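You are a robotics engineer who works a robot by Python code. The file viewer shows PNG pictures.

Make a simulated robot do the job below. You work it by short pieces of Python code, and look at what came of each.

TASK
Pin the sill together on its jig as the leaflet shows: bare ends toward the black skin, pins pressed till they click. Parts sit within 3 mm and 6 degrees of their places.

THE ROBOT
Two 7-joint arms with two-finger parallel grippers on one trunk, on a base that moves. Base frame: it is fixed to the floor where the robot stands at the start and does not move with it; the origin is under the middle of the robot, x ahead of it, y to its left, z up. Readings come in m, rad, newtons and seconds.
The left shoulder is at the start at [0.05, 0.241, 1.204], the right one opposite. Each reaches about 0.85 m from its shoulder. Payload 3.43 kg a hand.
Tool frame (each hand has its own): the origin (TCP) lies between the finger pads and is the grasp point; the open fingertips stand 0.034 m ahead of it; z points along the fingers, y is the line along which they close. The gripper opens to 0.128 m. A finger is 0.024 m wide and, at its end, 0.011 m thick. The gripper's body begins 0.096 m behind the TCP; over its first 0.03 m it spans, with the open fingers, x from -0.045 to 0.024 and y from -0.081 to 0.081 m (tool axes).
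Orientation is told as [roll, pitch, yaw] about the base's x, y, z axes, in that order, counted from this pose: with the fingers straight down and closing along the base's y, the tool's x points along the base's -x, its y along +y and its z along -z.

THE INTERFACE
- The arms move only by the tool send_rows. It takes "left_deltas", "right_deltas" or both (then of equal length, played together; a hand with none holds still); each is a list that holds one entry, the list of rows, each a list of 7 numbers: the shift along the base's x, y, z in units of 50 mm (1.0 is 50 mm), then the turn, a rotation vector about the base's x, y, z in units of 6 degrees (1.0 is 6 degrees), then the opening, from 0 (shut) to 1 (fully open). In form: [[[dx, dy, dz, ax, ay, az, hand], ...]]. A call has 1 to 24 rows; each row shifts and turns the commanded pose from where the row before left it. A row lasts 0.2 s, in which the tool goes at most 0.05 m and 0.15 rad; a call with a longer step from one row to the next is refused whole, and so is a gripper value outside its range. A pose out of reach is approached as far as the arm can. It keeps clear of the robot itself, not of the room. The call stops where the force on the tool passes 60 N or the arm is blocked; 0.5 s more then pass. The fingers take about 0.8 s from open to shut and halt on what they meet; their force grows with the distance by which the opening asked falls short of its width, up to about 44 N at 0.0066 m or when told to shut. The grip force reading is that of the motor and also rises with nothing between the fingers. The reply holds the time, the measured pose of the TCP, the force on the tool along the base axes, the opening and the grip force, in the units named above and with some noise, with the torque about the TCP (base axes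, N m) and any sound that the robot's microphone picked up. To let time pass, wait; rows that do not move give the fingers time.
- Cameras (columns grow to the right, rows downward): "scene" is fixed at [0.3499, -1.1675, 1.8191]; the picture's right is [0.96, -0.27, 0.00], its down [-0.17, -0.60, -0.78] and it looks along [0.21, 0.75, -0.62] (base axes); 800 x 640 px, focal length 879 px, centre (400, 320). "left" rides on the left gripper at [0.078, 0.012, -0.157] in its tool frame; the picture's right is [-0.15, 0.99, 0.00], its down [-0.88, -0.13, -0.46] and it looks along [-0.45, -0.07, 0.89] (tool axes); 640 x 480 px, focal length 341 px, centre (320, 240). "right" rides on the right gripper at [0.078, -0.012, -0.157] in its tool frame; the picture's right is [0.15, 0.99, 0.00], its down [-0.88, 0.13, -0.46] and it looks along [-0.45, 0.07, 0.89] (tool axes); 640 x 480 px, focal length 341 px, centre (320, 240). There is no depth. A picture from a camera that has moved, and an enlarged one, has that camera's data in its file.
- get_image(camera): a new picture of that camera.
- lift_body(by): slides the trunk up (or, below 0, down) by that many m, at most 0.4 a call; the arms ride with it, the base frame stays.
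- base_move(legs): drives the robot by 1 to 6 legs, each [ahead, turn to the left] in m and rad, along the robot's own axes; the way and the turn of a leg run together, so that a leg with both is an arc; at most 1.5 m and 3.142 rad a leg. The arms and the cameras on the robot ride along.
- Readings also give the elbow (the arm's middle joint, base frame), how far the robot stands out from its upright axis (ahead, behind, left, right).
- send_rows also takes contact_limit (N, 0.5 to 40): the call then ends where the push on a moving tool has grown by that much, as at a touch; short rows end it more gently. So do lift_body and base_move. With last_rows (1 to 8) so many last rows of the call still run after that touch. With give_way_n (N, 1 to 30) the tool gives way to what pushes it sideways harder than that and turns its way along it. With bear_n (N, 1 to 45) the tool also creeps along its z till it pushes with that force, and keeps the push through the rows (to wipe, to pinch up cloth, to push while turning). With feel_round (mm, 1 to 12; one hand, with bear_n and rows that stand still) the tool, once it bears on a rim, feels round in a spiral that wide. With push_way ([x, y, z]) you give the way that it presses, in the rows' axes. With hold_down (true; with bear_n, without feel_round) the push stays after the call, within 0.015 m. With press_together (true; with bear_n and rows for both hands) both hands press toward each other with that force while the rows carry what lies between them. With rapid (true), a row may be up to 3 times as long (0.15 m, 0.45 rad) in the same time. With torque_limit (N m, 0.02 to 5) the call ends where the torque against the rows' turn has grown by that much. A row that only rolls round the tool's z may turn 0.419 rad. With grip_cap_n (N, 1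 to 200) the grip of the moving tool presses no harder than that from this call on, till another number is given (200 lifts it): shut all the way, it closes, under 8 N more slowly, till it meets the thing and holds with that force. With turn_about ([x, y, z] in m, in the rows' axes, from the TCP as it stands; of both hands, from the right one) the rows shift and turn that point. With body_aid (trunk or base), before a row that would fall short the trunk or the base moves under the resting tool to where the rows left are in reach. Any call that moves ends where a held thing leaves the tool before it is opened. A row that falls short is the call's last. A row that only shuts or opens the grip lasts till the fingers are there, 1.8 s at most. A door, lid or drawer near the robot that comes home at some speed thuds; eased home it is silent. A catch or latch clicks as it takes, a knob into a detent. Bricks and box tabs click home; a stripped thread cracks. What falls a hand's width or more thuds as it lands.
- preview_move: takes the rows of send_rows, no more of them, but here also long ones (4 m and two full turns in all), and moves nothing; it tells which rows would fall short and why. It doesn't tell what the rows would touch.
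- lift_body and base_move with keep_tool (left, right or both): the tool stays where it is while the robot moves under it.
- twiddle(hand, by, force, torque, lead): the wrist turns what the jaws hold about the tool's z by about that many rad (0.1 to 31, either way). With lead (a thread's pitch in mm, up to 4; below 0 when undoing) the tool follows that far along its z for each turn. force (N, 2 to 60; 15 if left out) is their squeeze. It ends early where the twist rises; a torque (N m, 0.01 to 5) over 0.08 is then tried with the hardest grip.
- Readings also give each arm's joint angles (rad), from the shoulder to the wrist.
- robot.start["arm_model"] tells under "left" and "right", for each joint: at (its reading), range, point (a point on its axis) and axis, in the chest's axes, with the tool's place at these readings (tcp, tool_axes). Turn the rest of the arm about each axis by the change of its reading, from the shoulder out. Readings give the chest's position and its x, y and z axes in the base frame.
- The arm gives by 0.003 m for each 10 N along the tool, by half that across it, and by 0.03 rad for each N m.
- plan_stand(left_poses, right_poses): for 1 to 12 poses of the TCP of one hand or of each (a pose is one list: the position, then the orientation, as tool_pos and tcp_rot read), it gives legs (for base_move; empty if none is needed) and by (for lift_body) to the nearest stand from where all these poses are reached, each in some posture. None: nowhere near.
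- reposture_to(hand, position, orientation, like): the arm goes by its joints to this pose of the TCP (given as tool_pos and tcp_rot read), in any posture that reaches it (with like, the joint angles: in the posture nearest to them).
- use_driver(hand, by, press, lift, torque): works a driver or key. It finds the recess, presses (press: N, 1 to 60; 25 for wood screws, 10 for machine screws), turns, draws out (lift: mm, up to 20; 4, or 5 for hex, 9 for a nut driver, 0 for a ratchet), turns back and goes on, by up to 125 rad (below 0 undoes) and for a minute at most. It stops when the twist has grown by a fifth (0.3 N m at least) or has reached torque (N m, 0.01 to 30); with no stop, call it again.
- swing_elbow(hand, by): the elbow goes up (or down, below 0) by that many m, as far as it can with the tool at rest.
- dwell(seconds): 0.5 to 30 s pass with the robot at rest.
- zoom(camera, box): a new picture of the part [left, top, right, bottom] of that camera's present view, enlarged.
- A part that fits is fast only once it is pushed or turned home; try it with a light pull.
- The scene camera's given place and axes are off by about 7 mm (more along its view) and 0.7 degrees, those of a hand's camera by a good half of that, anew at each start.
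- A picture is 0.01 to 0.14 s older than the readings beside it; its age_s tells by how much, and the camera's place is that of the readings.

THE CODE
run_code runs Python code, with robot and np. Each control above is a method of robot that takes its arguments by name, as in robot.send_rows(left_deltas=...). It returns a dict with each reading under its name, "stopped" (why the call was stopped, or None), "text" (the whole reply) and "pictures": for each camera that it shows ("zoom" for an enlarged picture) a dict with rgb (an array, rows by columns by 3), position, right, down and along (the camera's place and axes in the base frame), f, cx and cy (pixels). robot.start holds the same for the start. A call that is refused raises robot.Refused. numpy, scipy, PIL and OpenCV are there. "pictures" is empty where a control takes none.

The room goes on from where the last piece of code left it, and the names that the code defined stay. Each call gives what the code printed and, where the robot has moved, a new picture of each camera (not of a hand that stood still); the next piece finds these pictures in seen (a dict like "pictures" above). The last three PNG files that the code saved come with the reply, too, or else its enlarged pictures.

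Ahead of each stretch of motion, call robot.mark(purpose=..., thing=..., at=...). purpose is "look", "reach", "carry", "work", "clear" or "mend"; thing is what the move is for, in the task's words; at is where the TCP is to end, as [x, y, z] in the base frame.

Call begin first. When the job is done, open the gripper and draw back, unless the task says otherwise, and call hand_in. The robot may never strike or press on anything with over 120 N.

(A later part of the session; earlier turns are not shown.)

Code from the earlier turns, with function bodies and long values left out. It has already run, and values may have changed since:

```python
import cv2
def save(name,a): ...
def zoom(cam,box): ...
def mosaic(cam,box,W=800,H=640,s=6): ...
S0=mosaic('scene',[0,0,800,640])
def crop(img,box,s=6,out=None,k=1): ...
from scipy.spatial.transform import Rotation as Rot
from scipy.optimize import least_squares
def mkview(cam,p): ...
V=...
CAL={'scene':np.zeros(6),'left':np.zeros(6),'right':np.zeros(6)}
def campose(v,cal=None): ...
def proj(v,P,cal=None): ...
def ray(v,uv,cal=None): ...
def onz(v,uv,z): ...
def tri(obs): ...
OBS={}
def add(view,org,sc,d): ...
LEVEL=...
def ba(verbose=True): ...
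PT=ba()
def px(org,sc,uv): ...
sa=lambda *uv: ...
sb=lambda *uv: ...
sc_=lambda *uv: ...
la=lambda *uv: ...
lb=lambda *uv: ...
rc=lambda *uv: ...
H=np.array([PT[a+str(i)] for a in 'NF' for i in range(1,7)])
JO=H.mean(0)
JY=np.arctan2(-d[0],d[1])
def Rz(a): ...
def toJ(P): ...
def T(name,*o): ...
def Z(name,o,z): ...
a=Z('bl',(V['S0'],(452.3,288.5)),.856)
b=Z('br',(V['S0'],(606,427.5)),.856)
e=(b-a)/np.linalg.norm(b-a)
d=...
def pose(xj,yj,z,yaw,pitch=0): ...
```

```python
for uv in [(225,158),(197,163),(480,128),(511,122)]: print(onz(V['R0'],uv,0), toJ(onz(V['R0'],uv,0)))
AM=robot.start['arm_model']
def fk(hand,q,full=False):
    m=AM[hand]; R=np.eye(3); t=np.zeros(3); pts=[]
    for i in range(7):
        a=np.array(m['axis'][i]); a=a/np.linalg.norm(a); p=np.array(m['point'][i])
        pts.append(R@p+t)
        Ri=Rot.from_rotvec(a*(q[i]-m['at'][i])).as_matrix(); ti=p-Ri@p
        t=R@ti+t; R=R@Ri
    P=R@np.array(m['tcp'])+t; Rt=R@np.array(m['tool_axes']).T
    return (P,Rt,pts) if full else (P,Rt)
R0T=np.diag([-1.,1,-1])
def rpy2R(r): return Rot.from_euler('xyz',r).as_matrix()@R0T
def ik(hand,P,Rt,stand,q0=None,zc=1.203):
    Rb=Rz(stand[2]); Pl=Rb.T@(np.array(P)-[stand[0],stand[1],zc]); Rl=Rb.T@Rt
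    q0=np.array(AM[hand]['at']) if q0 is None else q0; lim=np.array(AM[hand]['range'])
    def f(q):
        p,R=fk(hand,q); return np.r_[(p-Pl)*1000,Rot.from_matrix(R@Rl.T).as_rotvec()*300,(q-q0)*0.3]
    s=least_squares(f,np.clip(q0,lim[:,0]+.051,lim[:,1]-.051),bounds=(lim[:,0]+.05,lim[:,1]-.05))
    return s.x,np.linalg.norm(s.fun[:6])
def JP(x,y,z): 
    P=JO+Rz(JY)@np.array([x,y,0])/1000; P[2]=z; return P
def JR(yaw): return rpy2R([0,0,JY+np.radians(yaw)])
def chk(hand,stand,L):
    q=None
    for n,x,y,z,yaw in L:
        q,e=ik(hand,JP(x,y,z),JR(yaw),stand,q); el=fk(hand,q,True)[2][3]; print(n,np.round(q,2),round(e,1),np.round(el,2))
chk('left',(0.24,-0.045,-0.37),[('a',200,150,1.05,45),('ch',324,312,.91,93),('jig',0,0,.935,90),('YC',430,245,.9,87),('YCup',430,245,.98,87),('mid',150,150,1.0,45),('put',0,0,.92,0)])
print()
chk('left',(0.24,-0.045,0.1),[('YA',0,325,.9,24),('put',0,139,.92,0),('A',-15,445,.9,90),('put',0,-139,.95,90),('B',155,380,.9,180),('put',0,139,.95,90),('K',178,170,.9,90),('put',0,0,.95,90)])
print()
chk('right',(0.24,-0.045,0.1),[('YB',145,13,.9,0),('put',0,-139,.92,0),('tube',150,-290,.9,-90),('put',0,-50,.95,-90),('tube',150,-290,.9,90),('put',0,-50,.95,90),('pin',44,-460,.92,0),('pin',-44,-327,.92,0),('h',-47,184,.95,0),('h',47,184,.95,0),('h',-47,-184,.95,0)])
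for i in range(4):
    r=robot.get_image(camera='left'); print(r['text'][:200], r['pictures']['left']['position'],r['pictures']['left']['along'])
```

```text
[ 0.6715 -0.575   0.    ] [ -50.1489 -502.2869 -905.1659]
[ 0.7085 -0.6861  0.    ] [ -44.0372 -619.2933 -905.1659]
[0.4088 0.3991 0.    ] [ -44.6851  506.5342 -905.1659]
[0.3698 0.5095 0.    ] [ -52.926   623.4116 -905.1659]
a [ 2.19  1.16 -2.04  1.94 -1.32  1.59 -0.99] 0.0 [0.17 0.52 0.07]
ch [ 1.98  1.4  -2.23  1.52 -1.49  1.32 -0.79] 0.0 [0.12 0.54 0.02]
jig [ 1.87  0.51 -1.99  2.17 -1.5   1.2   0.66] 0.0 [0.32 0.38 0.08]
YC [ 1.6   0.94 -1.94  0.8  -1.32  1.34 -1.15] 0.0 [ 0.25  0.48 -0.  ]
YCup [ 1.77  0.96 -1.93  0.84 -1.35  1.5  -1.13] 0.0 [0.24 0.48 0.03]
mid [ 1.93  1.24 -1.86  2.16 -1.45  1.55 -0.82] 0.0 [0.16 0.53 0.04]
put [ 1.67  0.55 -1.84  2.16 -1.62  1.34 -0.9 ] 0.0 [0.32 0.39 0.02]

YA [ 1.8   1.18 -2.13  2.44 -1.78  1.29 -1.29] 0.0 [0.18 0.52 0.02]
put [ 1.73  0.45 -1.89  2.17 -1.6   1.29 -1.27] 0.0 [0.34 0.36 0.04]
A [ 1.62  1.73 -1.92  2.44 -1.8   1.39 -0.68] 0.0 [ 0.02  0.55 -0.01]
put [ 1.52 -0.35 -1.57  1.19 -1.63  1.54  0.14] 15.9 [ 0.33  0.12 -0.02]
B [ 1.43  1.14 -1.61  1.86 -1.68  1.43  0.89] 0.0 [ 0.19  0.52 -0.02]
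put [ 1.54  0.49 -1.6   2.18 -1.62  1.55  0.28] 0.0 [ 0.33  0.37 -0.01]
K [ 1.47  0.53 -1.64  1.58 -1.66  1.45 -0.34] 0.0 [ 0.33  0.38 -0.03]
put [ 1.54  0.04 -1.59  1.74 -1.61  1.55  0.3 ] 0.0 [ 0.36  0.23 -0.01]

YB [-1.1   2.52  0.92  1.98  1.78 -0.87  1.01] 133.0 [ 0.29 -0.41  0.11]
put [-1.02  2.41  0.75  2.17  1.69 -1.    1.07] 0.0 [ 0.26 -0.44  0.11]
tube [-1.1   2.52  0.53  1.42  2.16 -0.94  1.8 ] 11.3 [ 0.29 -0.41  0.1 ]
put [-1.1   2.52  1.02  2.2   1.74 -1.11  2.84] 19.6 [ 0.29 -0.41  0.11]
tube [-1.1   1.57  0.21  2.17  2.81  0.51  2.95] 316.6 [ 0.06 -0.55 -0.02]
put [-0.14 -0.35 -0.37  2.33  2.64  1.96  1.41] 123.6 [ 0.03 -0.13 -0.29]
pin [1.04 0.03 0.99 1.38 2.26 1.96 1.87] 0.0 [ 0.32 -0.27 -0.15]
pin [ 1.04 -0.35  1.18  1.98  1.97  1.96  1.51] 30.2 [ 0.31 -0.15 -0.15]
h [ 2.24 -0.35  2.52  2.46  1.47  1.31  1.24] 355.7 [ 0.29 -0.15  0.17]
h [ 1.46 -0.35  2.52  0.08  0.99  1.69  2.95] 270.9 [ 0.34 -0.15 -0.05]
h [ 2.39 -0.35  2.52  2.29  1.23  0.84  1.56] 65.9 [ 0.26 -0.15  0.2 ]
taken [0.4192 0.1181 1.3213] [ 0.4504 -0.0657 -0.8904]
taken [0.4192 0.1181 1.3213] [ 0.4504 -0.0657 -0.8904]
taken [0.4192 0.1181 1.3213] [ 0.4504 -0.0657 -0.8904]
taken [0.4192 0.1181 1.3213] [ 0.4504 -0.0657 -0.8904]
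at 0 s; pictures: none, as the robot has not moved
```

```python
def chk(hand,stand,L,q=None):
    for n,x,y,z,yaw in L:
        q,e=ik(hand,JP(x,y,z),JR(yaw),stand,q); el=fk(hand,q,True)[2][3]; print(n,np.round(q,2),round(e,1),np.round(el,2))
def arc(st,a,t):
    if abs(t)<1e-6: return (st[0]+a*np.cos(st[2]),st[1]+a*np.sin(st[2]),st[2])
    r=a/t; return (st[0]+r*(np.sin(st[2]+t)-np.sin(st[2])),st[1]-r*(np.cos(st[2]+t)-np.cos(st[2])),st[2]+t)
s1=arc(arc((0,0,0),0.06,-0.42),0.22,0.08); s2=arc(s1,-0.05,0.5); print(s1,toJ([s1[0],s1[1],0]),s2,toJ([s2[0],s2[1],0]))
chk('left',s1,[('a',200,150,1.05,45),('ch',324,312,.91,93),('jig',0,0,.935,90),('YC',430,245,.9,87),('YCup',430,245,.98,87),('mid',150,150,1.0,45),('put',0,0,.92,0),('put',0,139,.92,0),('YA',0,325,.9,24)])
print()
chk('left',s2,[('YA',0,325,.9,24),('put',0,139,.92,0),('A',-15,445,.9,90),('put',0,-139,.95,90),('B',155,380,.9,180),('put',0,139,.95,90),('K',178,170,.9,90),('put',0,0,.95,90)])
print()
qR=np.array([1.9,0.6,-1.8,1.9,1.6,-1.5,0.8])
chk('right',s2,[('YB',145,13,.9,0),('put',0,-139,.92,0),('tube',150,-290,.9,90),('put',0,-50,.95,90),('pin',44,-460,.92,0),('pin',-44,-327,.92,0),('h',-47,184,.95,0),('h',47,184,.95,0),('h',-47,-184,.95,0)],qR)
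```

```text
(np.float64(0.26250323582080276), np.float64(-0.09399661001377459), -0.33999999999999997) [-316.7157   70.0702 -905.1659] (np.float64(0.21322270594529671), np.float64(-0.08954934822904652), 0.16000000000000003) [-363.044    87.4495 -905.1659]
a [ 2.17  1.31 -1.98  2.02 -1.36  1.67 -1.06] 0.0 [0.14 0.54 0.05]
ch [ 1.96  1.49 -2.17  1.51 -1.53  1.36 -0.9 ] 0.0 [0.09 0.55 0.01]
jig [ 1.82  0.64 -1.95  2.33 -1.58  1.27  0.69] 0.0 [0.3  0.41 0.06]
YC [ 1.58  1.02 -1.88  0.85 -1.36  1.35 -1.21] 0.0 [ 0.23  0.5  -0.  ]
YCup [ 1.75  1.04 -1.87  0.89 -1.41  1.52 -1.19] 0.0 [0.22 0.5  0.03]
mid [ 1.89  1.39 -1.79  2.23 -1.47  1.61 -0.91] 0.0 [0.12 0.54 0.02]
put [ 1.62  0.67 -1.81  2.32 -1.68  1.39 -0.88] 0.0 [0.3  0.42 0.01]
put [ 1.2   1.17 -1.43  2.46 -1.72  1.59 -1.25] 50.7 [ 0.18  0.52 -0.05]
YA [ 0.14  2.32 -1.22  2.46 -1.49  0.41 -1.9 ] 52.2 [0.03 0.48 0.2 ]

YA [ 1.84  1.16 -2.14  2.27 -1.69  1.26 -1.52] 0.0 [0.19 0.52 0.03]
put [ 1.76  0.51 -1.93  2.08 -1.55  1.26 -1.49] 0.0 [0.33 0.38 0.05]
A [ 1.71  1.61 -1.96  2.22 -1.73  1.38 -0.83] 0.0 [ 0.06  0.55 -0.01]
put [ 1.52 -0.35 -1.57  1.12 -1.62  1.56  0.01] 3.9 [ 0.33  0.12 -0.01]
B [ 1.43  1.03 -1.59  1.61 -1.65  1.44  0.7 ] 0.0 [ 0.23  0.5  -0.03]
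put [ 1.53  0.56 -1.59  2.09 -1.62  1.55  0.07] 0.0 [ 0.32  0.39 -0.01]
K [ 1.46  0.48 -1.62  1.39 -1.65  1.46 -0.54] 0.0 [ 0.33  0.37 -0.03]
put [ 1.53  0.1  -1.59  1.71 -1.61  1.56  0.14] 0.0 [ 0.36  0.25 -0.01]

YB [ 1.58  0.15 -1.8   1.25  1.65 -1.35  0.98] 0.0 [ 0.36 -0.27 -0.  ]
put [ 1.68  0.83 -1.86  2.08  1.53 -1.35  1.14] 0.0 [ 0.27 -0.46  0.02]
tube [ 1.57  0.78 -1.8   1.29  1.64 -1.35 -1.17] 0.0 [ 0.28 -0.44 -0.  ]
put [ 1.69  0.56 -1.76  2.03  1.61 -1.42 -0.23] 0.0 [ 0.32 -0.39  0.03]
pin [ 1.65  1.24 -1.82  1.41  1.62 -1.4   0.05] 0.0 [ 0.17 -0.53  0.  ]
pin [ 1.66  1.42 -1.83  2.08  1.5  -1.42  0.56] 0.0 [ 0.12 -0.54  0.  ]
h [ 1.62 -0.18 -1.67  1.62  1.62 -1.46  1.69] 0.0 [ 0.35 -0.17  0.01]
h [ 1.6  -0.22 -1.67  1.26  1.63 -1.48  1.37] 0.0 [ 0.35 -0.16  0.01]
h [ 1.65  1.08 -1.73  2.27  1.55 -1.48  1.08] 0.0 [ 0.21 -0.51  0.01]
at 0 s; pictures: none, as the robot has not moved
```

```python
ST=dict(robot.start)
def upd(r):
    for k,v in r.items():
        if k not in('pictures',): ST[k]=v
    return r
robot.mark(purpose="reach",thing="grey sill channel",at=[0.762,-0.17,1.164])
r=upd(robot.base_move(legs=[[0.06,-0.42],[0.215,0.06]]))
print(r['text'])
```

```text
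t: 3.2
left_tool_pos: [0.7586, -0.1697, 1.1618]
left_tcp_rot: [0.0, 0.0, -0.357]
left_ft_force: [1.0, -0.1, 0.7]
left_wrist_torque: [0.0, -0.03, -0.03]
left_opening: 0.128
left_grasp_force: 0.1
left_joint angles: [2.133, 0.36, -1.813, 1.319, -1.058, 1.674, -2.218]
left_elbow: [0.657, 0.1106, 1.3579]
right_tool_pos: [0.5142, -0.451, 1.2156]
right_tcp_rot: [-0.001, 0.0, -0.359]
right_ft_force: [-0.1, 0.3, 0.6]
right_wrist_torque: [-0.02, -0.02, -0.01]
right_opening: 0.1279
right_grasp_force: 0.0
right_joint angles: [-0.431, 2.335, 0.949, 1.836, 2.328, -1.686, 0.831]
right_elbow: [0.245, -0.5717, 1.4001]
trunk travel left (down, up): [-0.375, 0.026]
robot x, y, heading: [0.2585, -0.0954, -0.358]
stands out: [0.545, 0.28, 0.401, 0.527]
chest position: [0.2563, -0.0943, 1.2033]
chest axes: [[0.9364, -0.3509, -0.0004], [0.3509, 0.9364, 0.0], [0.0004, -0.0002, 1.0]]
at 3 s; pictures: scene, right, left
```

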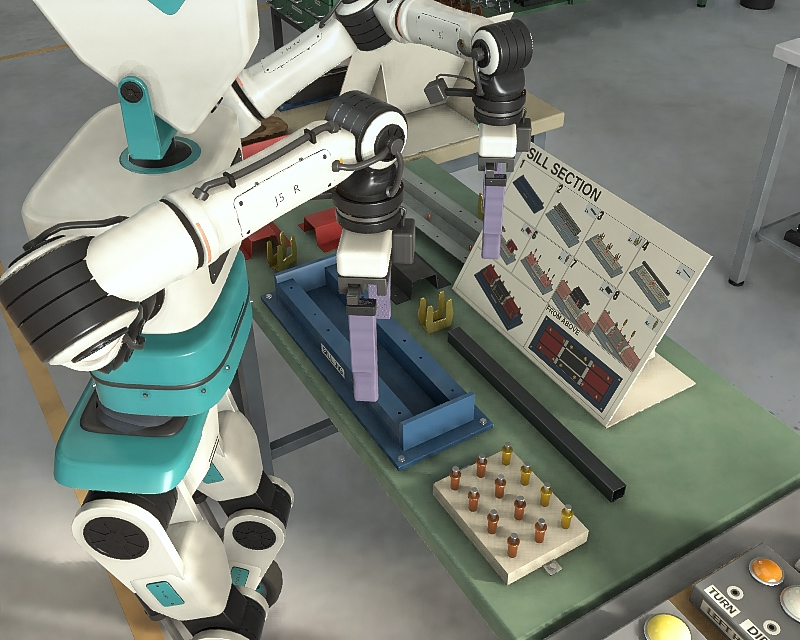

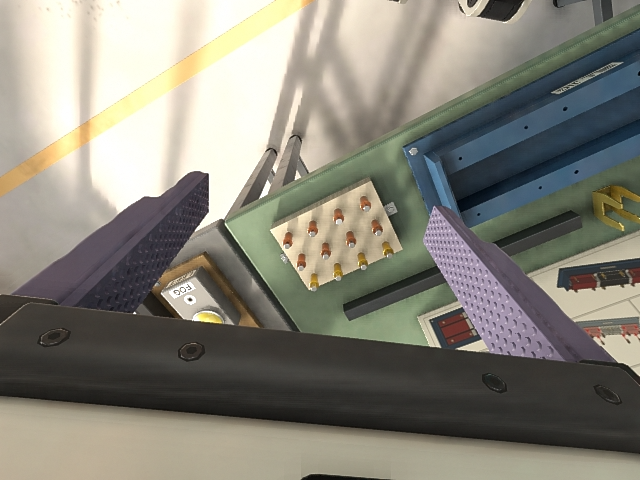

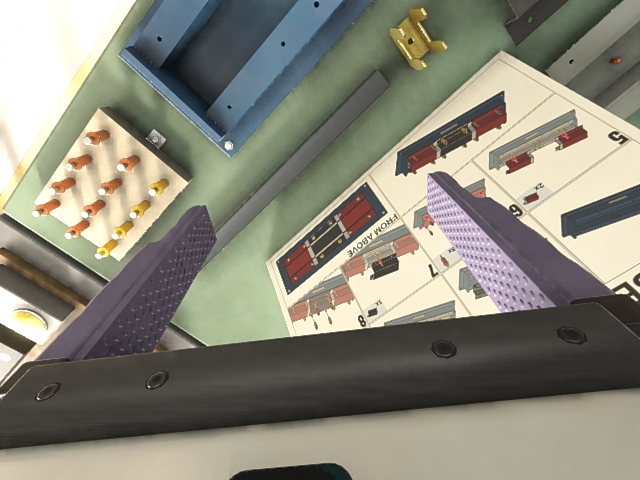

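```python
SIZE={'scene':(800,640),'left':(640,480),'right':(640,480)}
def newview(name,cam):
    p=robot.get_image(camera=cam)['pictures'][cam]; V[name]=mkview(cam,p); V[name]['rgb']=p['rgb']; return V[name]
def patch(cam,uv,half=12,s=8):
    W,Hh=SIZE[cam]; tw=max(W/6.667,2*half*W/Hh+2); th=tw*Hh/W
    xa=float(np.clip(uv[0]-tw/2,0,W-tw)); ya=float(np.clip(uv[1]-th/2,0,Hh-th))
    z=zoom(cam,[xa,ya,xa+tw,ya+th]); base=robot.start['pictures'][cam]; k=z['f']/base['f']; a=k/s
    x0,y0=uv[0]-half,uv[1]-half
    M=np.array([[a,0,(x0-base['cx'])*k+z['cx']+0.5*a-0.5],[0,a,(y0-base['cy'])*k+z['cy']+0.5*a-0.5]])
    n=int(2*half*s)
    return cv2.warpAffine(z['rgb'],M,(n,n),flags=cv2.INTER_LINEAR|cv2.WARP_INVERSE_MAP),np.array([x0,y0]),s
from scipy import ndimage as ndi
def blob(v,P,rad=0.0025,kind='dark',search=2.0):
    uv=proj(v,P); W,Hh=SIZE[v['cam']]
    p,R=campose(v); dist=(np.array(P)-p)@R[:,2]
    if dist<0.02 or not(6<uv[0]<W-6 and 6<uv[1]<Hh-6): return None
    rp=rad*v['f']/dist; half=max(6,int(np.ceil(rp*(2+search)))); s=max(2,int(96/half))
    img,org,s=patch(v['cam'],uv,half,s)
    f=img.astype(float)
    if kind=='dark': g=-np.log(f.max(2)+10)
    elif kind=='head': g=f.min(2)/(f.max(2)+10)
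    g=ndi.gaussian_filter(g,0.8)
    dog=ndi.gaussian_filter(g,rp*s*0.5)-ndi.gaussian_filter(g,rp*s*1.3)
    yy,xx=np.mgrid[:g.shape[0],:g.shape[1]]; c=half*s
    dog[np.hypot(xx-c,yy-c)>rp*s*search]=-9
    iy,ix=np.unravel_index(dog.argmax(),dog.shape); rr=np.hypot(xx-ix,yy-iy)
    fg=np.median(g[rr<rp*s*0.5]); bg=np.median(g[(rr>rp*s*1.4)&(rr<rp*s*1.9)])
    m=ndi.binary_fill_holes(ndi.binary_closing((g>bg+(fg-bg)*(0.4 if kind=='dark' else 0.6))&(rr<rp*s*1.8),iterations=2)); lab,_=ndi.label(m)
    if lab[iy,ix]==0: return None
    m=lab==lab[iy,ix]; cs,_=cv2.findContours(m.astype(np.uint8),cv2.RETR_EXTERNAL,cv2.CHAIN_APPROX_NONE)
    hull=cv2.convexHull(cs[0]); Mo=cv2.moments(hull)
    if Mo['m00']<5: return None
    cx,cy=Mo['m10']/Mo['m00'],Mo['m01']/Mo['m00']
    im=img.copy(); cv2.drawContours(im,[hull],0,(0,255,0),1); cv2.circle(im,(int(cx),int(cy)),1,(255,0,0),-1)
    return dict(uv=org+(np.array([cx,cy])+0.5)/s,pred=uv,img=cv2.resize(im,(128,128)),con=fg-bg,area=Mo['m00']/(np.pi*(rp*s)**2))
def sheet(items,out='s.png',nc=10):
    n=len(items); 
    if n==0: return
    h,w=items[0][1].shape[:2]; A=np.zeros((h*((n+nc-1)//nc),w*min(n,nc),3),np.uint8)
    for i,(t,im) in enumerate(items):
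        im=im.copy(); cv2.putText(im,t,(2,12),0,0.42,(255,255,0),1); A[h*(i//nc):h*(i//nc+1),w*(i%nc):w*(i%nc+1)]=im
    save(out,A)
CAND={}
def findpts(vn,names,items,search=2.0):
    for n in names:
        head=n[0]=='P'
        b=blob(V[vn],PT[n],0.0042 if head else 0.0026,'head' if head else 'dark',1.0 if head else search)
        if b: CAND[(vn,n)]=b; items.append((vn+' '+n,b['img'])); print(vn,n,np.round(b['uv']-b['pred'],2),round(b['con'],2),round(b['area'],2))
newview('L1','left');newview('R1','right')
it=[]
PINS=['P%d%d'%(i,j) for i in (1,2,3) for j in (1,2,3,4)]
findpts('L1',['N6','F4','F5','F6','K2','CN6']+PINS,it)
findpts('R1',['N4','N5','N6','F4','F5','F6']+PINS,it)
sheet(it)
```

```text
L1 N6 [-0.29  0.6 ] 1.4 0.98
L1 F5 [-0.13  0.78] 2.25 0.52
L1 F6 [-0.89 -0.01] 1.04 0.9
L1 CN6 [-2.41  0.37] 1.57 0.91
L1 P11 [-0.32 -0.05] 0.16 1.08
L1 P12 [-0.25 -0.2 ] 0.16 1.07
L1 P13 [-0.3  -0.15] 0.16 1.02
L1 P14 [-0.16 -0.24] 0.11 0.98
L1 P21 [-0.49 -0.14] 0.17 1.04
L1 P22 [-0.54 -0.13] 0.19 1.02
L1 P23 [-0.4  -0.29] 0.25 1.04
L1 P24 [-0.5  -0.25] 0.16 0.94
L1 P31 [-0.41 -0.2 ] 0.19 1.0
L1 P32 [-0.57 -0.4 ] 0.22 1.01
L1 P33 [-1.72 -0.7 ] 0.43 1.6
L1 P34 [-0.55 -0.3 ] 0.16 0.92
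R1 N4 [-1.93  1.29] 1.73 0.99
R1 N5 [-1.67  1.22] 1.62 0.77
R1 N6 [-1.16  1.13] 1.45 0.85
R1 F4 [-1.75  0.88] 1.86 0.91
R1 F5 [-1.45  0.97] 1.77 0.66
R1 F6 [-1.05  0.75] 1.41 0.76
R1 P11 [-0.82  1.03] 0.21 0.97
R1 P12 [-0.62  1.01] 0.18 0.94
R1 P13 [-0.69  1.08] 0.17 0.9
R1 P14 [-0.43  1.05] 0.14 0.88
R1 P21 [-0.77  0.91] 0.15 0.91
R1 P22 [-0.76  0.97] 0.17 0.91
R1 P23 [-0.54  0.95] 0.16 0.9
R1 P24 [-0.56  0.94] 0.14 0.86
R1 P31 [-0.5   0.95] 0.14 0.96
R1 P32 [-0.51  0.86] 0.15 0.94
R1 P33 [-0.6   0.94] 0.16 0.93
R1 P34 [-0.41  1.01] 0.14 0.91
at 3 s; pictures: s.png
```

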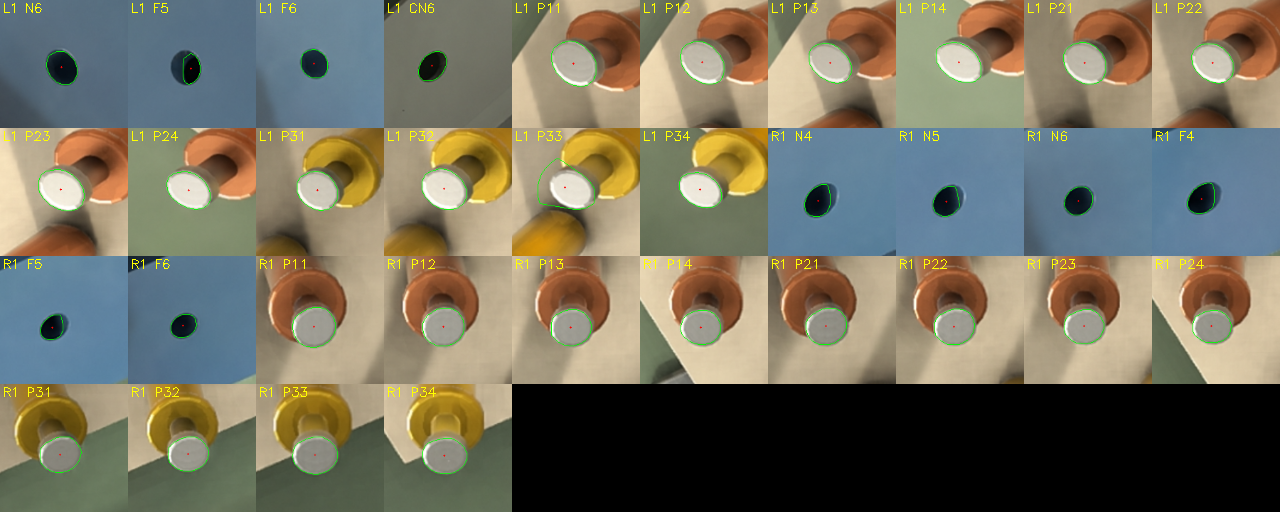

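```python
import inspect
def blob(v,P,rad=0.0025,kind='dark',search=2.0):
    uv=proj(v,P); W,Hh=SIZE[v['cam']]
    p,R=campose(v); dist=(np.array(P)-p)@R[:,2]
    if dist<0.02 or not(6<uv[0]<W-6 and 6<uv[1]<Hh-6): return None
    rp=rad*v['f']/dist; half=max(6,int(np.ceil(rp*(2+search)))); s=max(2,int(96/half))
    img,org,s=patch(v['cam'],uv,half,s)
    f=img.astype(float)
    if kind=='dark': g=-np.log(f.max(2)+10)
    elif kind=='head': g=f.min(2)/(f.max(2)+10)
    g=ndi.gaussian_filter(g,0.8)
    dog=ndi.gaussian_filter(g,rp*s*0.5)-ndi.gaussian_filter(g,rp*s*1.3)
    yy,xx=np.mgrid[:g.shape[0],:g.shape[1]]; c=half*s
    dog[np.hypot(xx-c,yy-c)>rp*s*search]=-9
    iy,ix=np.unravel_index(dog.argmax(),dog.shape); rr=np.hypot(xx-ix,yy-iy)
    fg=np.median(g[rr<rp*s*0.5]); bg=np.median(g[(rr>rp*s*1.4)&(rr<rp*s*1.9)])
    th=min(0.4*(fg-bg),0.2) if kind=='dark' else 0.6*(fg-bg)
    m=ndi.binary_fill_holes(ndi.binary_closing((g>bg+th)&(rr<rp*s*1.8),iterations=2)); lab,_=ndi.label(m)
    if lab[iy,ix]==0: return None
    m=lab==lab[iy,ix]; cs,_=cv2.findContours(m.astype(np.uint8),cv2.RETR_EXTERNAL,cv2.CHAIN_APPROX_NONE)
    hull=cv2.convexHull(cs[0]); Mo=cv2.moments(hull)
    if Mo['m00']<5: return None
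    cx,cy=Mo['m10']/Mo['m00'],Mo['m01']/Mo['m00']
    im=img.copy(); cv2.drawContours(im,[hull],0,(0,255,0),1); cv2.circle(im,(int(cx),int(cy)),1,(255,0,0),-1)
    return dict(uv=org+(np.array([cx,cy])+0.5)/s,pred=uv,img=cv2.resize(im,(128,128)),con=fg-bg,area=Mo['m00']/(np.pi*(rp*s)**2))
def findpts(vn,names,items,search=2.0,quiet=False):
    for n in names:
        head=n[0]=='P'
        b=blob(V[vn],PT[n],0.0042 if head else 0.0026,'head' if head else 'dark',1.0 if head else search)
        if b:
            CAND[(vn,n)]=b; items.append((vn+' '+n,b['img']))
            if not quiet: print(vn,n,np.round(b['uv']-b['pred'],2),round(b['con'],2),round(b['area'],2))
def accept(vn,names):
    for n in names: OBS.setdefault(n,{})[vn]=CAND[(vn,n)]['uv']
it=[]
findpts('L1',['N6','F5','F6','CN6'],it,quiet=True);findpts('R1',['N4','N5','N6','F4','F5','F6'],it,quiet=True)
accept('L1',['N6','F5','F6','CN6']+[p for p in PINS if p!='P33']); accept('R1',['N4','N5','N6','F4','F5','F6']+PINS)
from scipy.sparse import lil_matrix
def ba(verbose=False):
    global PT,JO,JY
    cams=['scene','left','right']
    lv={n:i for i,g in enumerate(LEVEL) for n in g}
    names=[n for n in OBS if len(OBS[n])>1 or n in lv]
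    for n in names:
        if n not in PT: PT[n]=tri([(V[v],uv) for v,uv in OBS[n].items()])
    z0=[np.mean([PT[n][2] for n in g if n in PT]) for g in LEVEL]
    vs=[vn for vn in V if V[vn]['cam']!='scene' and any(vn in OBS[n] for n in names)]
    nl=len(LEVEL); o1=18+nl; o2=o1+6*len(vs)
    x0=np.concatenate([np.concatenate([CAL[c] for c in cams]),z0,np.concatenate([V[v].get('d',np.zeros(6)) for v in vs]),np.ravel([PT[n] for n in names])])
    idxs={vn:[i for i,n in enumerate(names) if vn in OBS[n]] for vn in V}; idxs={k:v for k,v in idxs.items() if v}
    meas={vn:np.array([OBS[names[i]][vn] for i in idx]) for vn,idx in idxs.items()}
    li=np.array([i for i,n in enumerate(names) if n in lv]); lz=np.array([lv[n] for n in names if n in lv])
    def res(x):
        cal={c:x[6*i:6*i+6] for i,c in enumerate(cams)}; zs=x[18:o1]; D=x[o1:o2].reshape(-1,6); P=x[o2:].reshape(-1,3)
        r=[cal['scene']/np.array([.005,.005,.008,.008,.008,.008])]
        for c in cams[1:]: r.append(cal[c]/np.array([.0025,.0025,.004,.0055,.0055,.0055]))
        r.append((D/np.array([.0004]*3+[.0008]*3)).ravel())
        for vn,idx in idxs.items():
            v=dict(V[vn]); v['d']=D[vs.index(vn)] if vn in vs else np.zeros(6)
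            r.append(((proj(v,P[idx],cal)-meas[vn])/0.17).ravel())
        r.append((P[li,2]-zs[lz])/0.0001)
        r.append(extra(cal,dict(zip(names,P))))
        return np.concatenate(r)
    s=least_squares(res,x0,x_scale=0.001,loss='soft_l1',f_scale=2.5)
    for i,c in enumerate(cams): CAL[c]=s.x[6*i:6*i+6]
    for i,vn in enumerate(vs): V[vn]['d']=s.x[o1+6*i:o1+6*i+6]
    PT.update(zip(names,s.x[o2:].reshape(-1,3)))
    sd=np.sqrt(np.diag(np.linalg.inv(s.jac.T@s.jac)))
    print('cost',round(s.cost,1),len(s.fun)-len(s.x)); 
    for i,c in enumerate(cams): print(c,np.round(CAL[c]*1000,1),np.round(sd[6*i:6*i+6]*1000,1))
    print('levels',s.x[18:o1],'sd N1',sd[o2:o2+3])
    if verbose:
        for vn in vs: print(vn,np.round(V[vn]['d']*1000,1))
    for n in names:
        for v,uv in OBS[n].items():
            e=proj(V[v],PT[n])-uv
            if np.abs(e).max()>0.6: print('  bad',n,v,np.round(e,1))
    H=np.array([PT[a+str(i)] for a in 'NF' for i in range(1,7)])
    JO=H.mean(0); d=(PT['N1']+PT['F1']-PT['N6']-PT['F6']); JY=np.arctan2(-d[0],d[1]); print('jig',JO,np.degrees(JY),np.linalg.norm(d)/2,np.linalg.norm(H[:6].mean(0)-H[6:].mean(0)))
def extra(cal,P): return np.zeros(0)
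def campose(v,cal=None):
    c=(cal or CAL)[v['cam']]; d=v.get('d',np.zeros(6))
    p=v['p']+v['R']@c[:3]; R=v['R']@Rot.from_rotvec(c[3:]).as_matrix()
    return p+d[:3], Rot.from_rotvec(d[3:]).as_matrix()@R
ba(True)
sheet(it)
```

```text
cost 30.8 150
scene [-5.3  2.5 -6.5  2.  -3.3  8.2] [2.1 2.4 2.7 1.  1.9 1.6]
left [ 0.7 -0.6 -1.  -8.2  1.7 -0.5] [2.1 1.9 2.6 1.6 1.4 2. ]
right [-0.9  1.1  1.3  5.1  8.3 -0.4] [1.4 1.6 2.4 1.6 1.6 2. ]
levels [0.9038 0.8672 0.863  0.8555 0.8803 0.9165] sd N1 [0.0022 0.0021 0.0029]
L0 [-0.2 -0.  -0.3 -0.1  0.1 -0.4]
R0 [ 0.3 -0.   0.  -0.1 -0.6  0.5]
L1 [ 0.2 -0.   0.3  0.  -0.3  0.4]
R1 [-0.2  0.1 -0.   0.4  0.6 -0.4]
jig [ 0.5855 -0.0772  0.9038] 15.39273733019503 0.36953731970633813 0.09389598809065404
at 3 s; pictures: s.png
```

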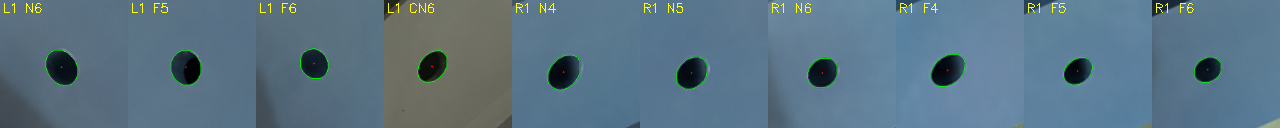

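```python
def cur(h): return np.array(ST[h+'_tool_pos']), rpy2R(ST[h+'_tcp_rot']), ST[h+'_opening']
GRIP={'left':1.0,'right':1.0}
CMD={'left':None,'right':None}
def mkrows(h,wps,v=0.04,w=0.135,blend=0.8,start=None,ease=True,nmin=1):
    # wps: list of (P,R,open in m or None)
    P0,R0,_=start or cur(h)
    Ps=[P0];Rs=[R0];Gs=[GRIP[h]]
    for P,R,g in wps:
        Ps.append(Ps[-1] if P is None else np.array(P,float));Rs.append(Rs[-1] if R is None else R);Gs.append(Gs[-1] if g is None else min(1,g/0.128))
    rv=[np.zeros(3)]
    for a,b in zip(Rs[:-1],Rs[1:]): rv.append(rv[-1]+Rot.from_matrix(b@a.T).as_rotvec())
    X=np.c_[Ps,rv,Gs]; dX=np.diff(X,axis=0)
    T=np.maximum.reduce([np.linalg.norm(dX[:,:3],axis=1)/v,np.linalg.norm(dX[:,3:6],axis=1)/w,np.full(len(dX),0.05)]); ts=np.r_[0,np.cumsum(T)]
    dt=0.02; pad=blend if ease else 0
    tt=np.arange(-pad,ts[-1]+pad+dt,dt); Y=np.stack([np.interp(tt,ts,X[:,k]) for k in range(7)],1)
    if ease: Y=ndi.uniform_filter1d(Y,int(2*blend/dt)|1,axis=0,mode='nearest')
    n=max(nmin,int(np.ceil(tt[-1]-tt[0]-0.05))); tq=np.linspace(tt[0],tt[-1],n+1); Q=np.stack([np.interp(tq,tt,Y[:,k]) for k in range(7)],1); Q[0]=X[0];Q[-1]=X[-1]
    RR=[Rot.from_rotvec(q[3:6]).as_matrix()@R0 for q in Q]
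    err=Rot.from_matrix(Rs[-1]@RR[-1].T).as_rotvec(); RR=[Rot.from_rotvec(err*i/n).as_matrix()@R for i,R in enumerate(RR)]
    rows=[]
    for i in range(1,n+1):
        rows.append([*((Q[i,:3]-Q[i-1,:3])/0.05),*(Rot.from_matrix(RR[i]@RR[i-1].T).as_rotvec()/np.radians(6)),float(np.clip(Q[i,6],0,1))])
    return [[float(x) for x in r] for r in rows]
def brief(r,h):
    print('t',r['t'],'stopped:',r['stopped'],'|',h,np.array(r[h+'_tool_pos']),'J',np.round(toJ(r[h+'_tool_pos']),1),'rot',np.round(np.degrees(r[h+'_tcp_rot'])-[0,0,np.degrees(JY)],2),'F',r[h+'_ft_force'],'T',r[h+'_wrist_torque'],'op',r[h+'_opening'],'gf',r[h+'_grasp_force'])
    known=('t:','left_','right_','trunk','robot x','stands','chest')
    for l in r['text'].split('\n'):
        if not l.startswith(known) or 'mean' in l: print('   >>',l)
def send(h,rows,prev=True,**kw):
    r=None
    for i in range(0,len(rows),24):
        ch=rows[i:i+24]
        r=upd(robot.send_rows(**{h+'_deltas':[ch]},**kw)); GRIP[h]=ch[-1][6]; brief(r,h)
        if r['stopped']: break
    return r
def preview(h,rows):
    t=robot.preview_move(**{h+'_deltas':[rows[:24]]})['text']; print(len(rows),'rows;',t); return t
def JP(x,y,z):
    P=JO+Rz(JY)@np.array([x,y,0])/1000; P[2]=z; return P
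CH=['CN%d'%i for i in range(1,7)]+['CF%d'%i for i in range(1,6)]
HY=np.array([185,95,45,-45,-95,-185.])
def fit2d(model,pts):
    m=np.array(model,float); p=np.array(pts)[:,:2]; mc=m-m.mean(0); pc=p-p.mean(0)
    a=np.arctan2((mc[:,0]*pc[:,1]-mc[:,1]*pc[:,0]).sum(),(mc*pc).sum()); R=Rz(a)[:2,:2]; t=p.mean(0)-R@m.mean(0)
    return t,a,np.abs(m@R.T+t-p).max()
def chanpose():
    t,a,e=fit2d([[(-.047 if n[1]=='N' else .047),HY[int(n[2])-1]/1000] for n in CH],[PT[n] for n in CH]); return np.r_[t,PT['CN1'][2]],a,e
cc,ca,e=chanpose(); print(cc,toJ(cc),np.degrees(ca-JY),e)
Rch=rpy2R([0,0,ca+np.pi/2])
tgt=np.r_[cc[:2],0.985]
rows=mkrows('left',[(JP(260,200,1.11),JR(60),None),(tgt,Rch,None)])
preview('left',rows)
```

```text
[0.8152 0.3125 0.8803] [324.9529 314.7717 -23.4631] 2.7616409474517156 0.000502387880150057
19 rows; every row is in reach
at 3 s; pictures: scene
```

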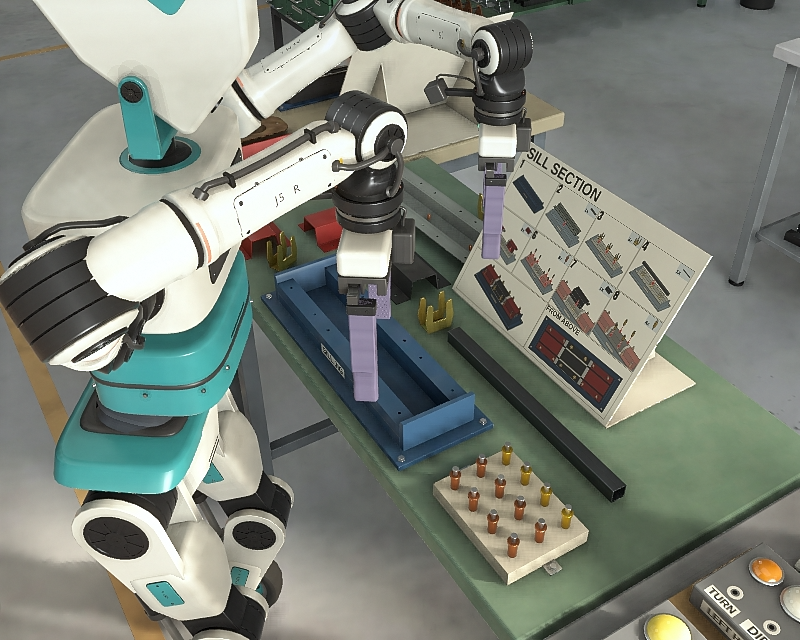

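```python
robot.mark(purpose="reach",thing="grey sill channel",at=[float(x) for x in tgt])
r=send('left',rows); print(tgt, r['left_joint angles'])
```

```text
t 7.4 stopped: None | left [0.8156 0.3136 0.9855] J [325.6 315.7  81.7] rot [-0.11 -0.17 92.72] F [0.1, -0.4, -0.3] T [0.0, -0.01, -0.02] op 0.128 gf 0.1
   >> left joints allow a turn about the tool's z of: [2.094, -3.84]
[0.8152 0.3125 0.985 ] [2.222, 1.524, -2.196, 1.508, -1.546, 1.599, -0.92]
at 7 s; pictures: scene, left
```

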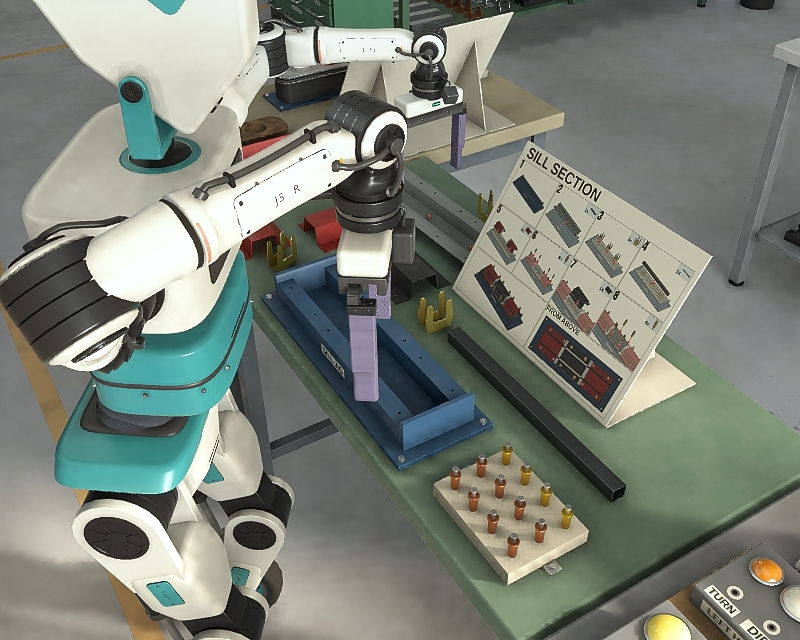

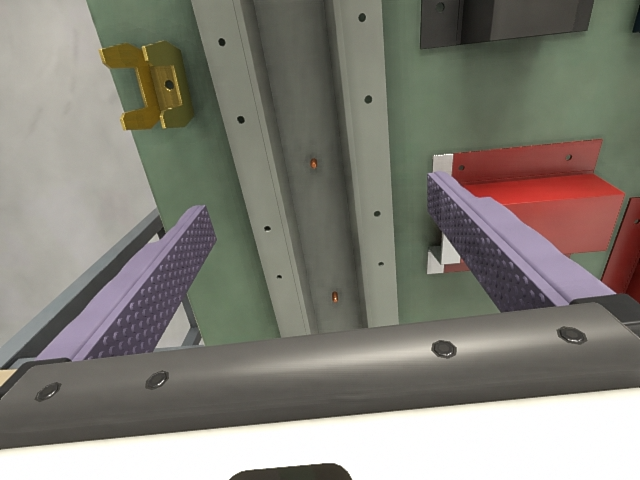

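```python
newview('L2','left'); it=[]
nm=['CN2','CN3','CN4','CN5','CF2','CF3','CF4','CF5','RB1','RB2']
findpts('L2',nm,it); sheet(it)
def show(cam,box,out,k=4):
    W,Hh=SIZE[cam]; m=mosaic(cam,box,W=W,H=Hh,s=k); save(out,m); return m
show('left',[85,25,345,245],'a.png',4)
show('left',[400,130,560,290],'b.png',4)
```

```text
L2 CN2 [-5.5  -3.33] 0.92 0.75
L2 CN3 [-5.77 -3.7 ] 0.88 1.1
L2 CN4 [-6.47 -5.68] 0.81 1.34
L2 CN5 [-7.27 -7.05] 0.85 1.11
L2 CF2 [-5.95 -3.09] 1.46 0.74
L2 CF3 [-6.21 -3.62] 1.51 1.08
L2 CF4 [-7.35 -4.87] 1.32 1.31
L2 CF5 [-8.08 -6.16] 1.35 1.08
L2 RB1 [-4.86 -4.18] 1.33 0.99
L2 RB2 [-5.17 -4.39] 0.96 0.95
at 7 s; pictures: s.png, a.png, b.png
```

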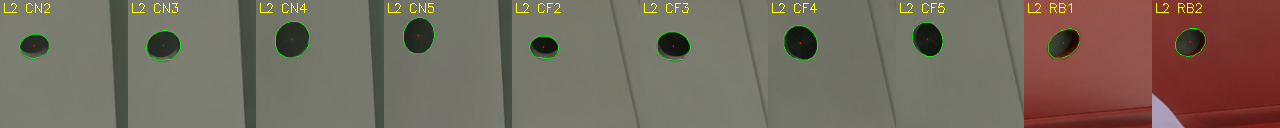

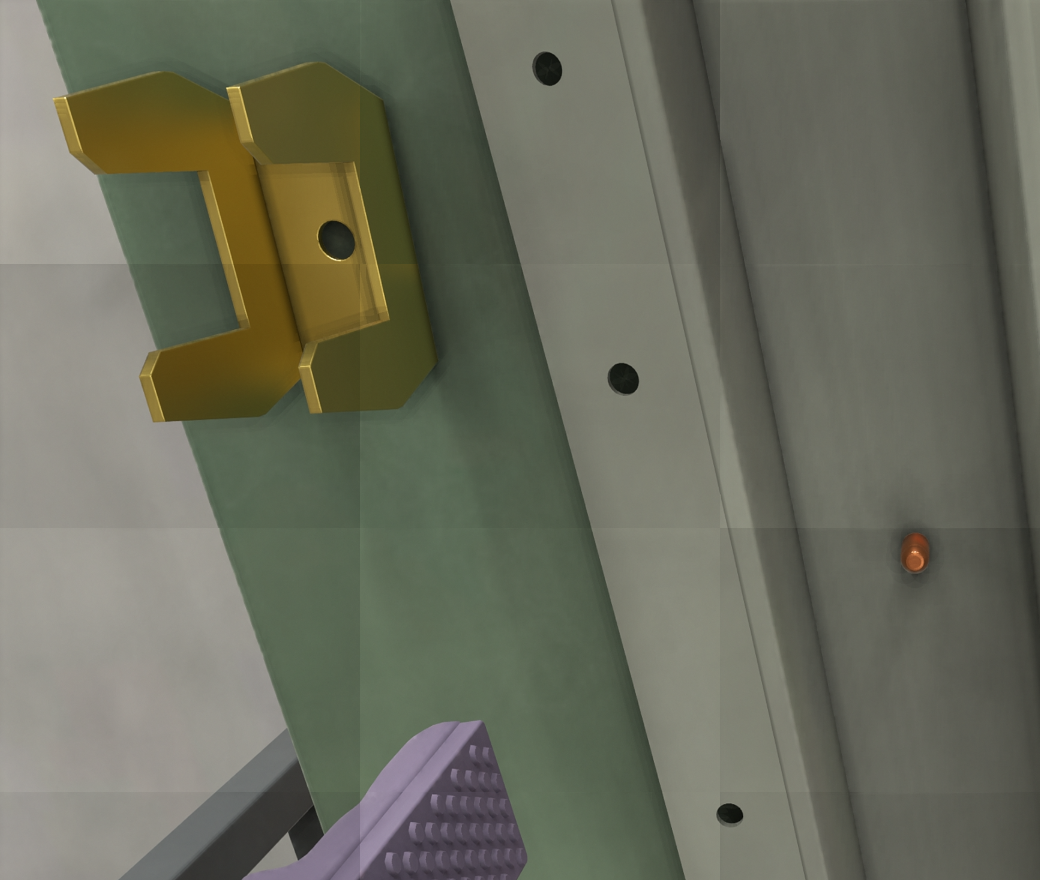

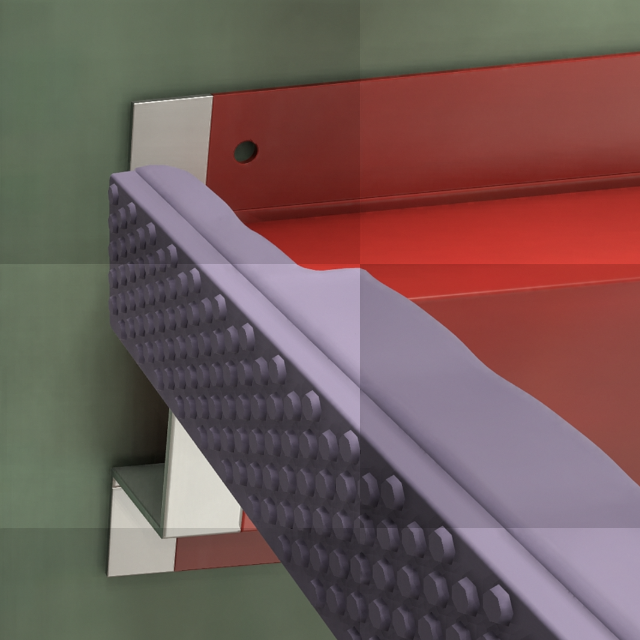

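```python
accept('L2',nm); ba(True)
def toolcam(h):
    # camera in tool frame from start data
    P,R=np.array(robot.start[h+'_tool_pos']),rpy2R(robot.start[h+'_tcp_rot'])
    v=V['L0' if h=='left' else 'R0']
    return R.T@(v['p']-P),R.T@v['R']
print(toolcam('left'),toolcam('right'))
P,R,_=cur('left'); print(R.T@(V['L2']['p']-P),R.T@V['L2']['R'])
```

```text
cost 32.9 170
scene [-5.2  4.1 -7.8  2.5 -1.3  9.2] [1.8 2.2 2.4 0.8 1.1 0.9]
left [ 1.6  1.5  1.  -8.3  1.   1.5] [0.5 1.2 2.2 1.5 1.  1.1]
right [-1.3  2.2  2.9  4.5  7.6  1.7] [0.9 1.4 2.2 1.5 1.2 1.2]
levels [0.9022 0.8655 0.8613 0.8539 0.8789 0.915 ] sd N1 [0.0004 0.0004 0.0025]
L0 [-0.2 -0.  -0.3 -0.1  0.1 -0.5]
R0 [ 0.3 -0.   0.  -0.1 -0.6  0.5]
L1 [ 0.2 -0.   0.4  0.  -0.2  0.3]
R1 [-0.2  0.1 -0.   0.5  0.6 -0.5]
L2 [-0.   0.  -0.1 -0.   0.1  0.2]
jig [ 0.5884 -0.0774  0.9022] 15.262562914541736 0.37022418435047666 0.09408520601804532
(array([ 0.0779,  0.0122, -0.1578]), array([[-0.1466, -0.8812, -0.4494],
       [ 0.9892, -0.1306, -0.0666],
       [ 0.    , -0.4543,  0.8908]])) (array([ 0.0777, -0.0118, -0.1561]), array([[ 0.1468, -0.8807, -0.4503],
       [ 0.9892,  0.1308,  0.0666],
       [ 0.0003, -0.4552,  0.8904]]))
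[ 0.078   0.0106 -0.1577] [[-0.1481 -0.8809 -0.4495]
 [ 0.989  -0.1331 -0.065 ]
 [-0.0025 -0.4542  0.8909]]
at 7 s; pictures: none, as the robot has not moved
```

```python
p=robot.get_image(camera='right')['pictures']['right']; print(p['position'],V['R1']['p'],p['along'],V['R1']['R'][:,2],p['right'],V['R1']['R'][:,0]); print(ST['right_tool_pos'],ST['right_tcp_rot'])
print(robot.get_image(camera='right').keys())
TC={'left':(np.array([.078,.012,-.157]),toolcam('left')[1]),'right':(np.array([.078,-.012,-.157]),toolcam('right')[1])}
def toolview(h):
    v=dict(V['L0' if h=='left' else 'R0']); v['p'],v['R']=TC[h]; v['d']=np.zeros(6); return v
for uv in [(428.0,173.8),(427.8,212.5),(205.8,205.3),(216.8,240)]: print(onz(toolview('left'),uv,0.034)*1000)
a=show('left',[165,185,245,265],'a.png',8); b=show('left',[405,155,485,235],'b.png',8); save('a.png',np.hstack([a,b]))
a=show('right',[165,155,245,235],'b.png',8); b=show('right',[405,185,485,265],'b.png',8); save('b.png',np.hstack([a,b]))
```

```text
[ 0.4375 -0.4364  1.3732] [ 0.4374 -0.4362  1.373 ] [ 0.4472 -0.0957 -0.8893] [ 0.4466 -0.096  -0.8896] [0.2109 0.9775 0.0009] [0.2107 0.9775 0.0003]
[0.5144, -0.4511, 1.2159] [-0.001, -0.002, -0.359]
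dict_keys(['stopped', 'text', 'taken', 'pictures'])
[10.8358 66.417  34.    ]
[-13.3933  66.2283  34.    ]
[ 11.0076 -65.2183  34.    ]
[-12.638 -65.395  34.   ]
at 7 s; pictures: a.png, b.png
```

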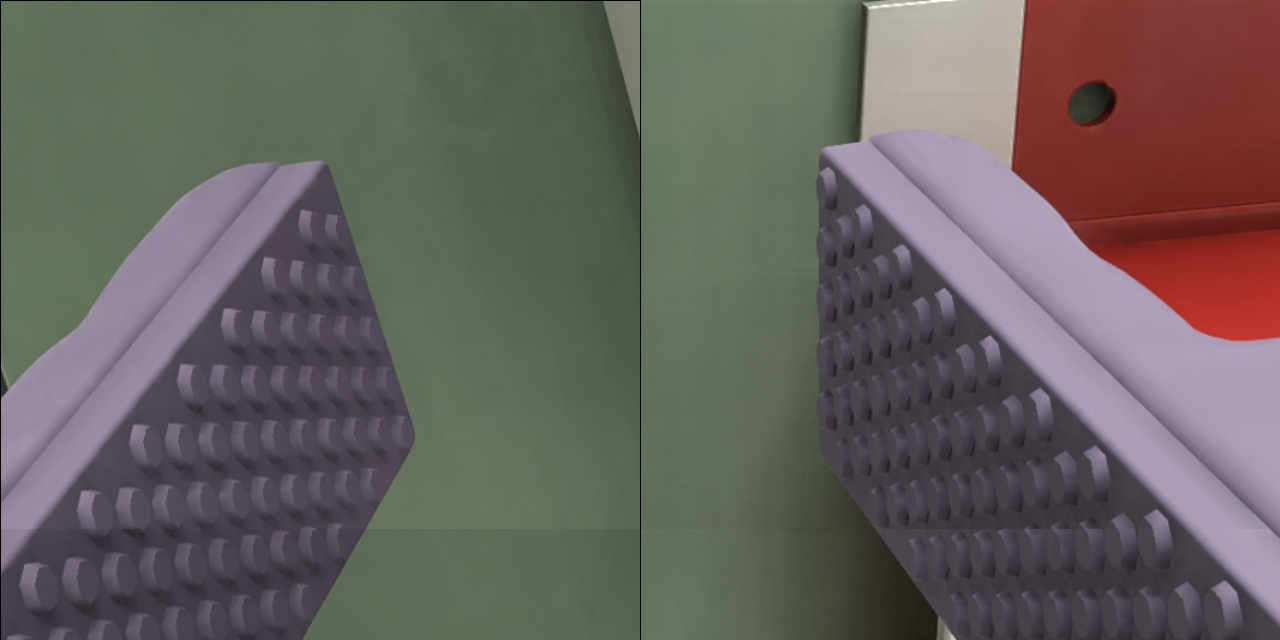

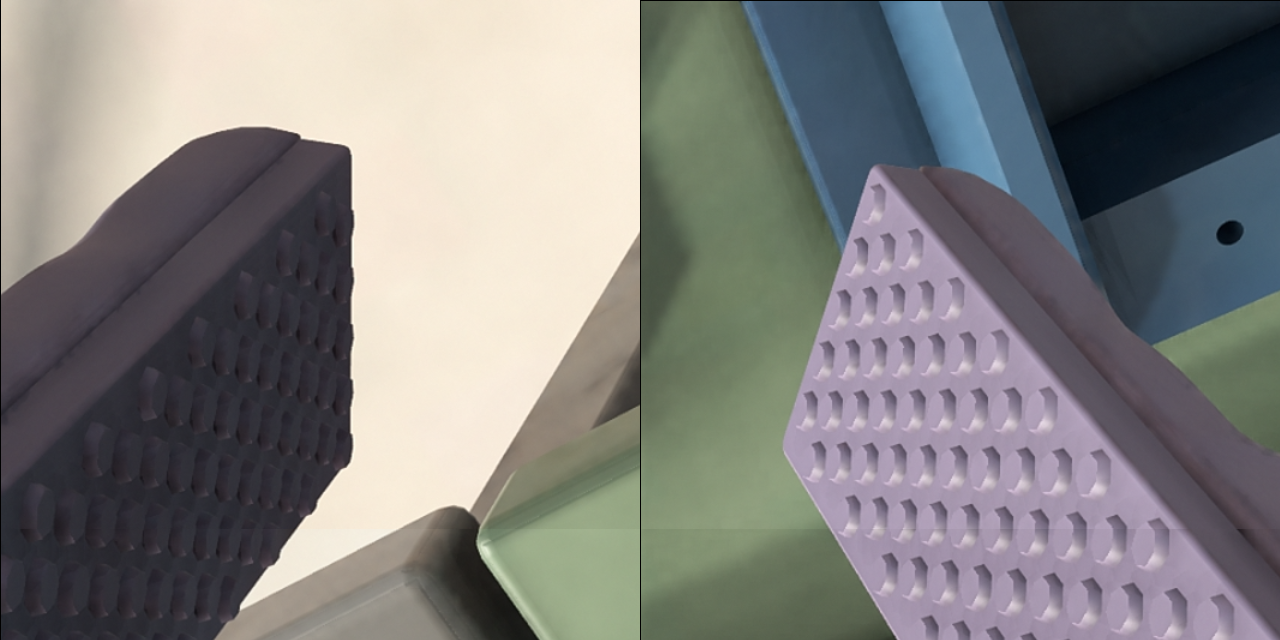

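```python
FT={'left':[(205.75,205),(216.9,240),(427.6,173.5),(427.5,211.5)],'right':[(208.9,173.4),(208.9,212.3),(434.4,205.5),(422.9,240.7)]}
def mount(s):
    r=np.array([-s*0.1467,0.9892,0]); a=np.array([-0.4499,-s*0.0667,0.8906]); r/=np.linalg.norm(r); a-=r*(a@r); a/=np.linalg.norm(a); return np.stack([r,np.cross(a,r),a],1)
TC={'left':(np.array([.078,.0116,-.157]),mount(1)),'right':(np.array([.078,-.0116,-.157]),mount(-1))}
def tips(h,cal=None):
    out=[]
    for uv in FT[h]:
        p,d=ray(toolview(h),uv,cal); out.append(p+d*(0.034-p[2])/d[2])
    return np.array(out)
def extra(cal,P):
    r=[]
    for h in FT:
        t=tips(h,cal); r+=[t[:,0].mean()/0.0003,t[:,1].mean()/0.0004,(t[0,0]+t[1,0]-t[2,0]-t[3,0])/2/0.0004,(t[2,1]+t[3,1]-t[0,1]-t[1,1]-0.26)/2/0.001]
    return np.array(r)
ba(True); print(tips('left')*1000,tips('right')*1000)
cc,ca,e=chanpose(); print(cc,toJ(cc),np.degrees(ca-JY),e)
def toC(P): return (np.asarray(P)-cc)@Rz(ca)*1000
l2=lambda *uv:(V['L2'],px((85,25),4,uv))
for uv in [(451,0),(686,878),(612,0),(808,878),(624,0)]: print('edge',toC(onz(*l2(*uv),cc[2])))
for uv in [(693,0),(866,878),(968,0)]: print('bottom edge',toC(onz(*l2(*uv),0.853)))
print('stud top',toC(tri([l2(915,561),sa(1314,385)])))
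for n,a,b in [('t1',l2(308,387),sa(1623,259)),('t2',l2(151,398),sa(1688,240)),('t3',l2(238,114),sa(1685,310))]: T(n,a,b)
```

```text
cost 36.1 178
scene [-3.5  5.8 -7.3  2.5 -2.2  8.6] [1.4 1.3 1.6 0.8 0.9 0.8]
left [ 1.3  0.6  2.8 -8.6  1.6  0.6] [0.4 0.4 0.8 1.4 1.  0.9]
right [-2.1  2.6  5.   5.5  8.1  0.7] [0.5 0.4 0.9 1.4 1.1 0.9]
levels [0.9001 0.8634 0.8592 0.8517 0.8767 0.9129] sd N1 [0.0004 0.0004 0.0009]
L0 [-0.1 -0.2 -0.2 -0.3  0.2 -0.6]
R0 [-0.  -0.   0.1 -0.1 -0.3  0.5]
L1 [ 0.5 -0.   0.4 -0.  -0.6  0.4]
R1 [-0.2  0.3 -0.1  0.7  0.5 -0.3]
L2 [-0.  -0.  -0.1 -0.1  0.1  0.2]
jig [ 0.5888 -0.0778  0.9001] 15.32103571122341 0.3704169101534489 0.0941075737668283
[[ 11.6551 -64.9768  34.    ]
 [-11.9518 -65.1033  34.    ]
 [ 11.6361  65.0352  34.    ]
 [-11.8801  64.9266  34.    ]] [[ 11.9809 -65.2444  34.    ]
 [-11.6792 -65.1243  34.    ]
 [ 12.0582  65.6757  34.    ]
 [-11.4101  65.5639  34.    ]]
[0.8196 0.3129 0.8767] [325.7998 315.788  -23.4092] 2.754473849372808 0.000553958822013853
edge [  59.9694 -106.8187    0.    ]
edge [59.9178 58.7941  0.    ]
edge [  33.8681 -102.9472    0.    ]
edge [33.4062 62.7734  0.    ]
edge [  31.9221 -102.6586    0.    ]
bottom edge [  23.9845 -103.371   -23.7075]
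bottom edge [ 24.0566  77.1764 -23.7075]
bottom edge [-24.654  -96.1567 -23.7075]
stud top [  0.0435  -0.1096 -13.0764]
t1 [0.9217 0.2884 0.91  ] [417.9 265.2   9.8] [0.4 0.1]
t2 [0.9472 0.2944 0.9097] [444.  264.3   9.6] [0. 0.]
t3 [0.9301 0.2507 0.9101] [416.  226.6  10. ] [0.6 0.1]
at 7 s; pictures: none, as the robot has not moved
```

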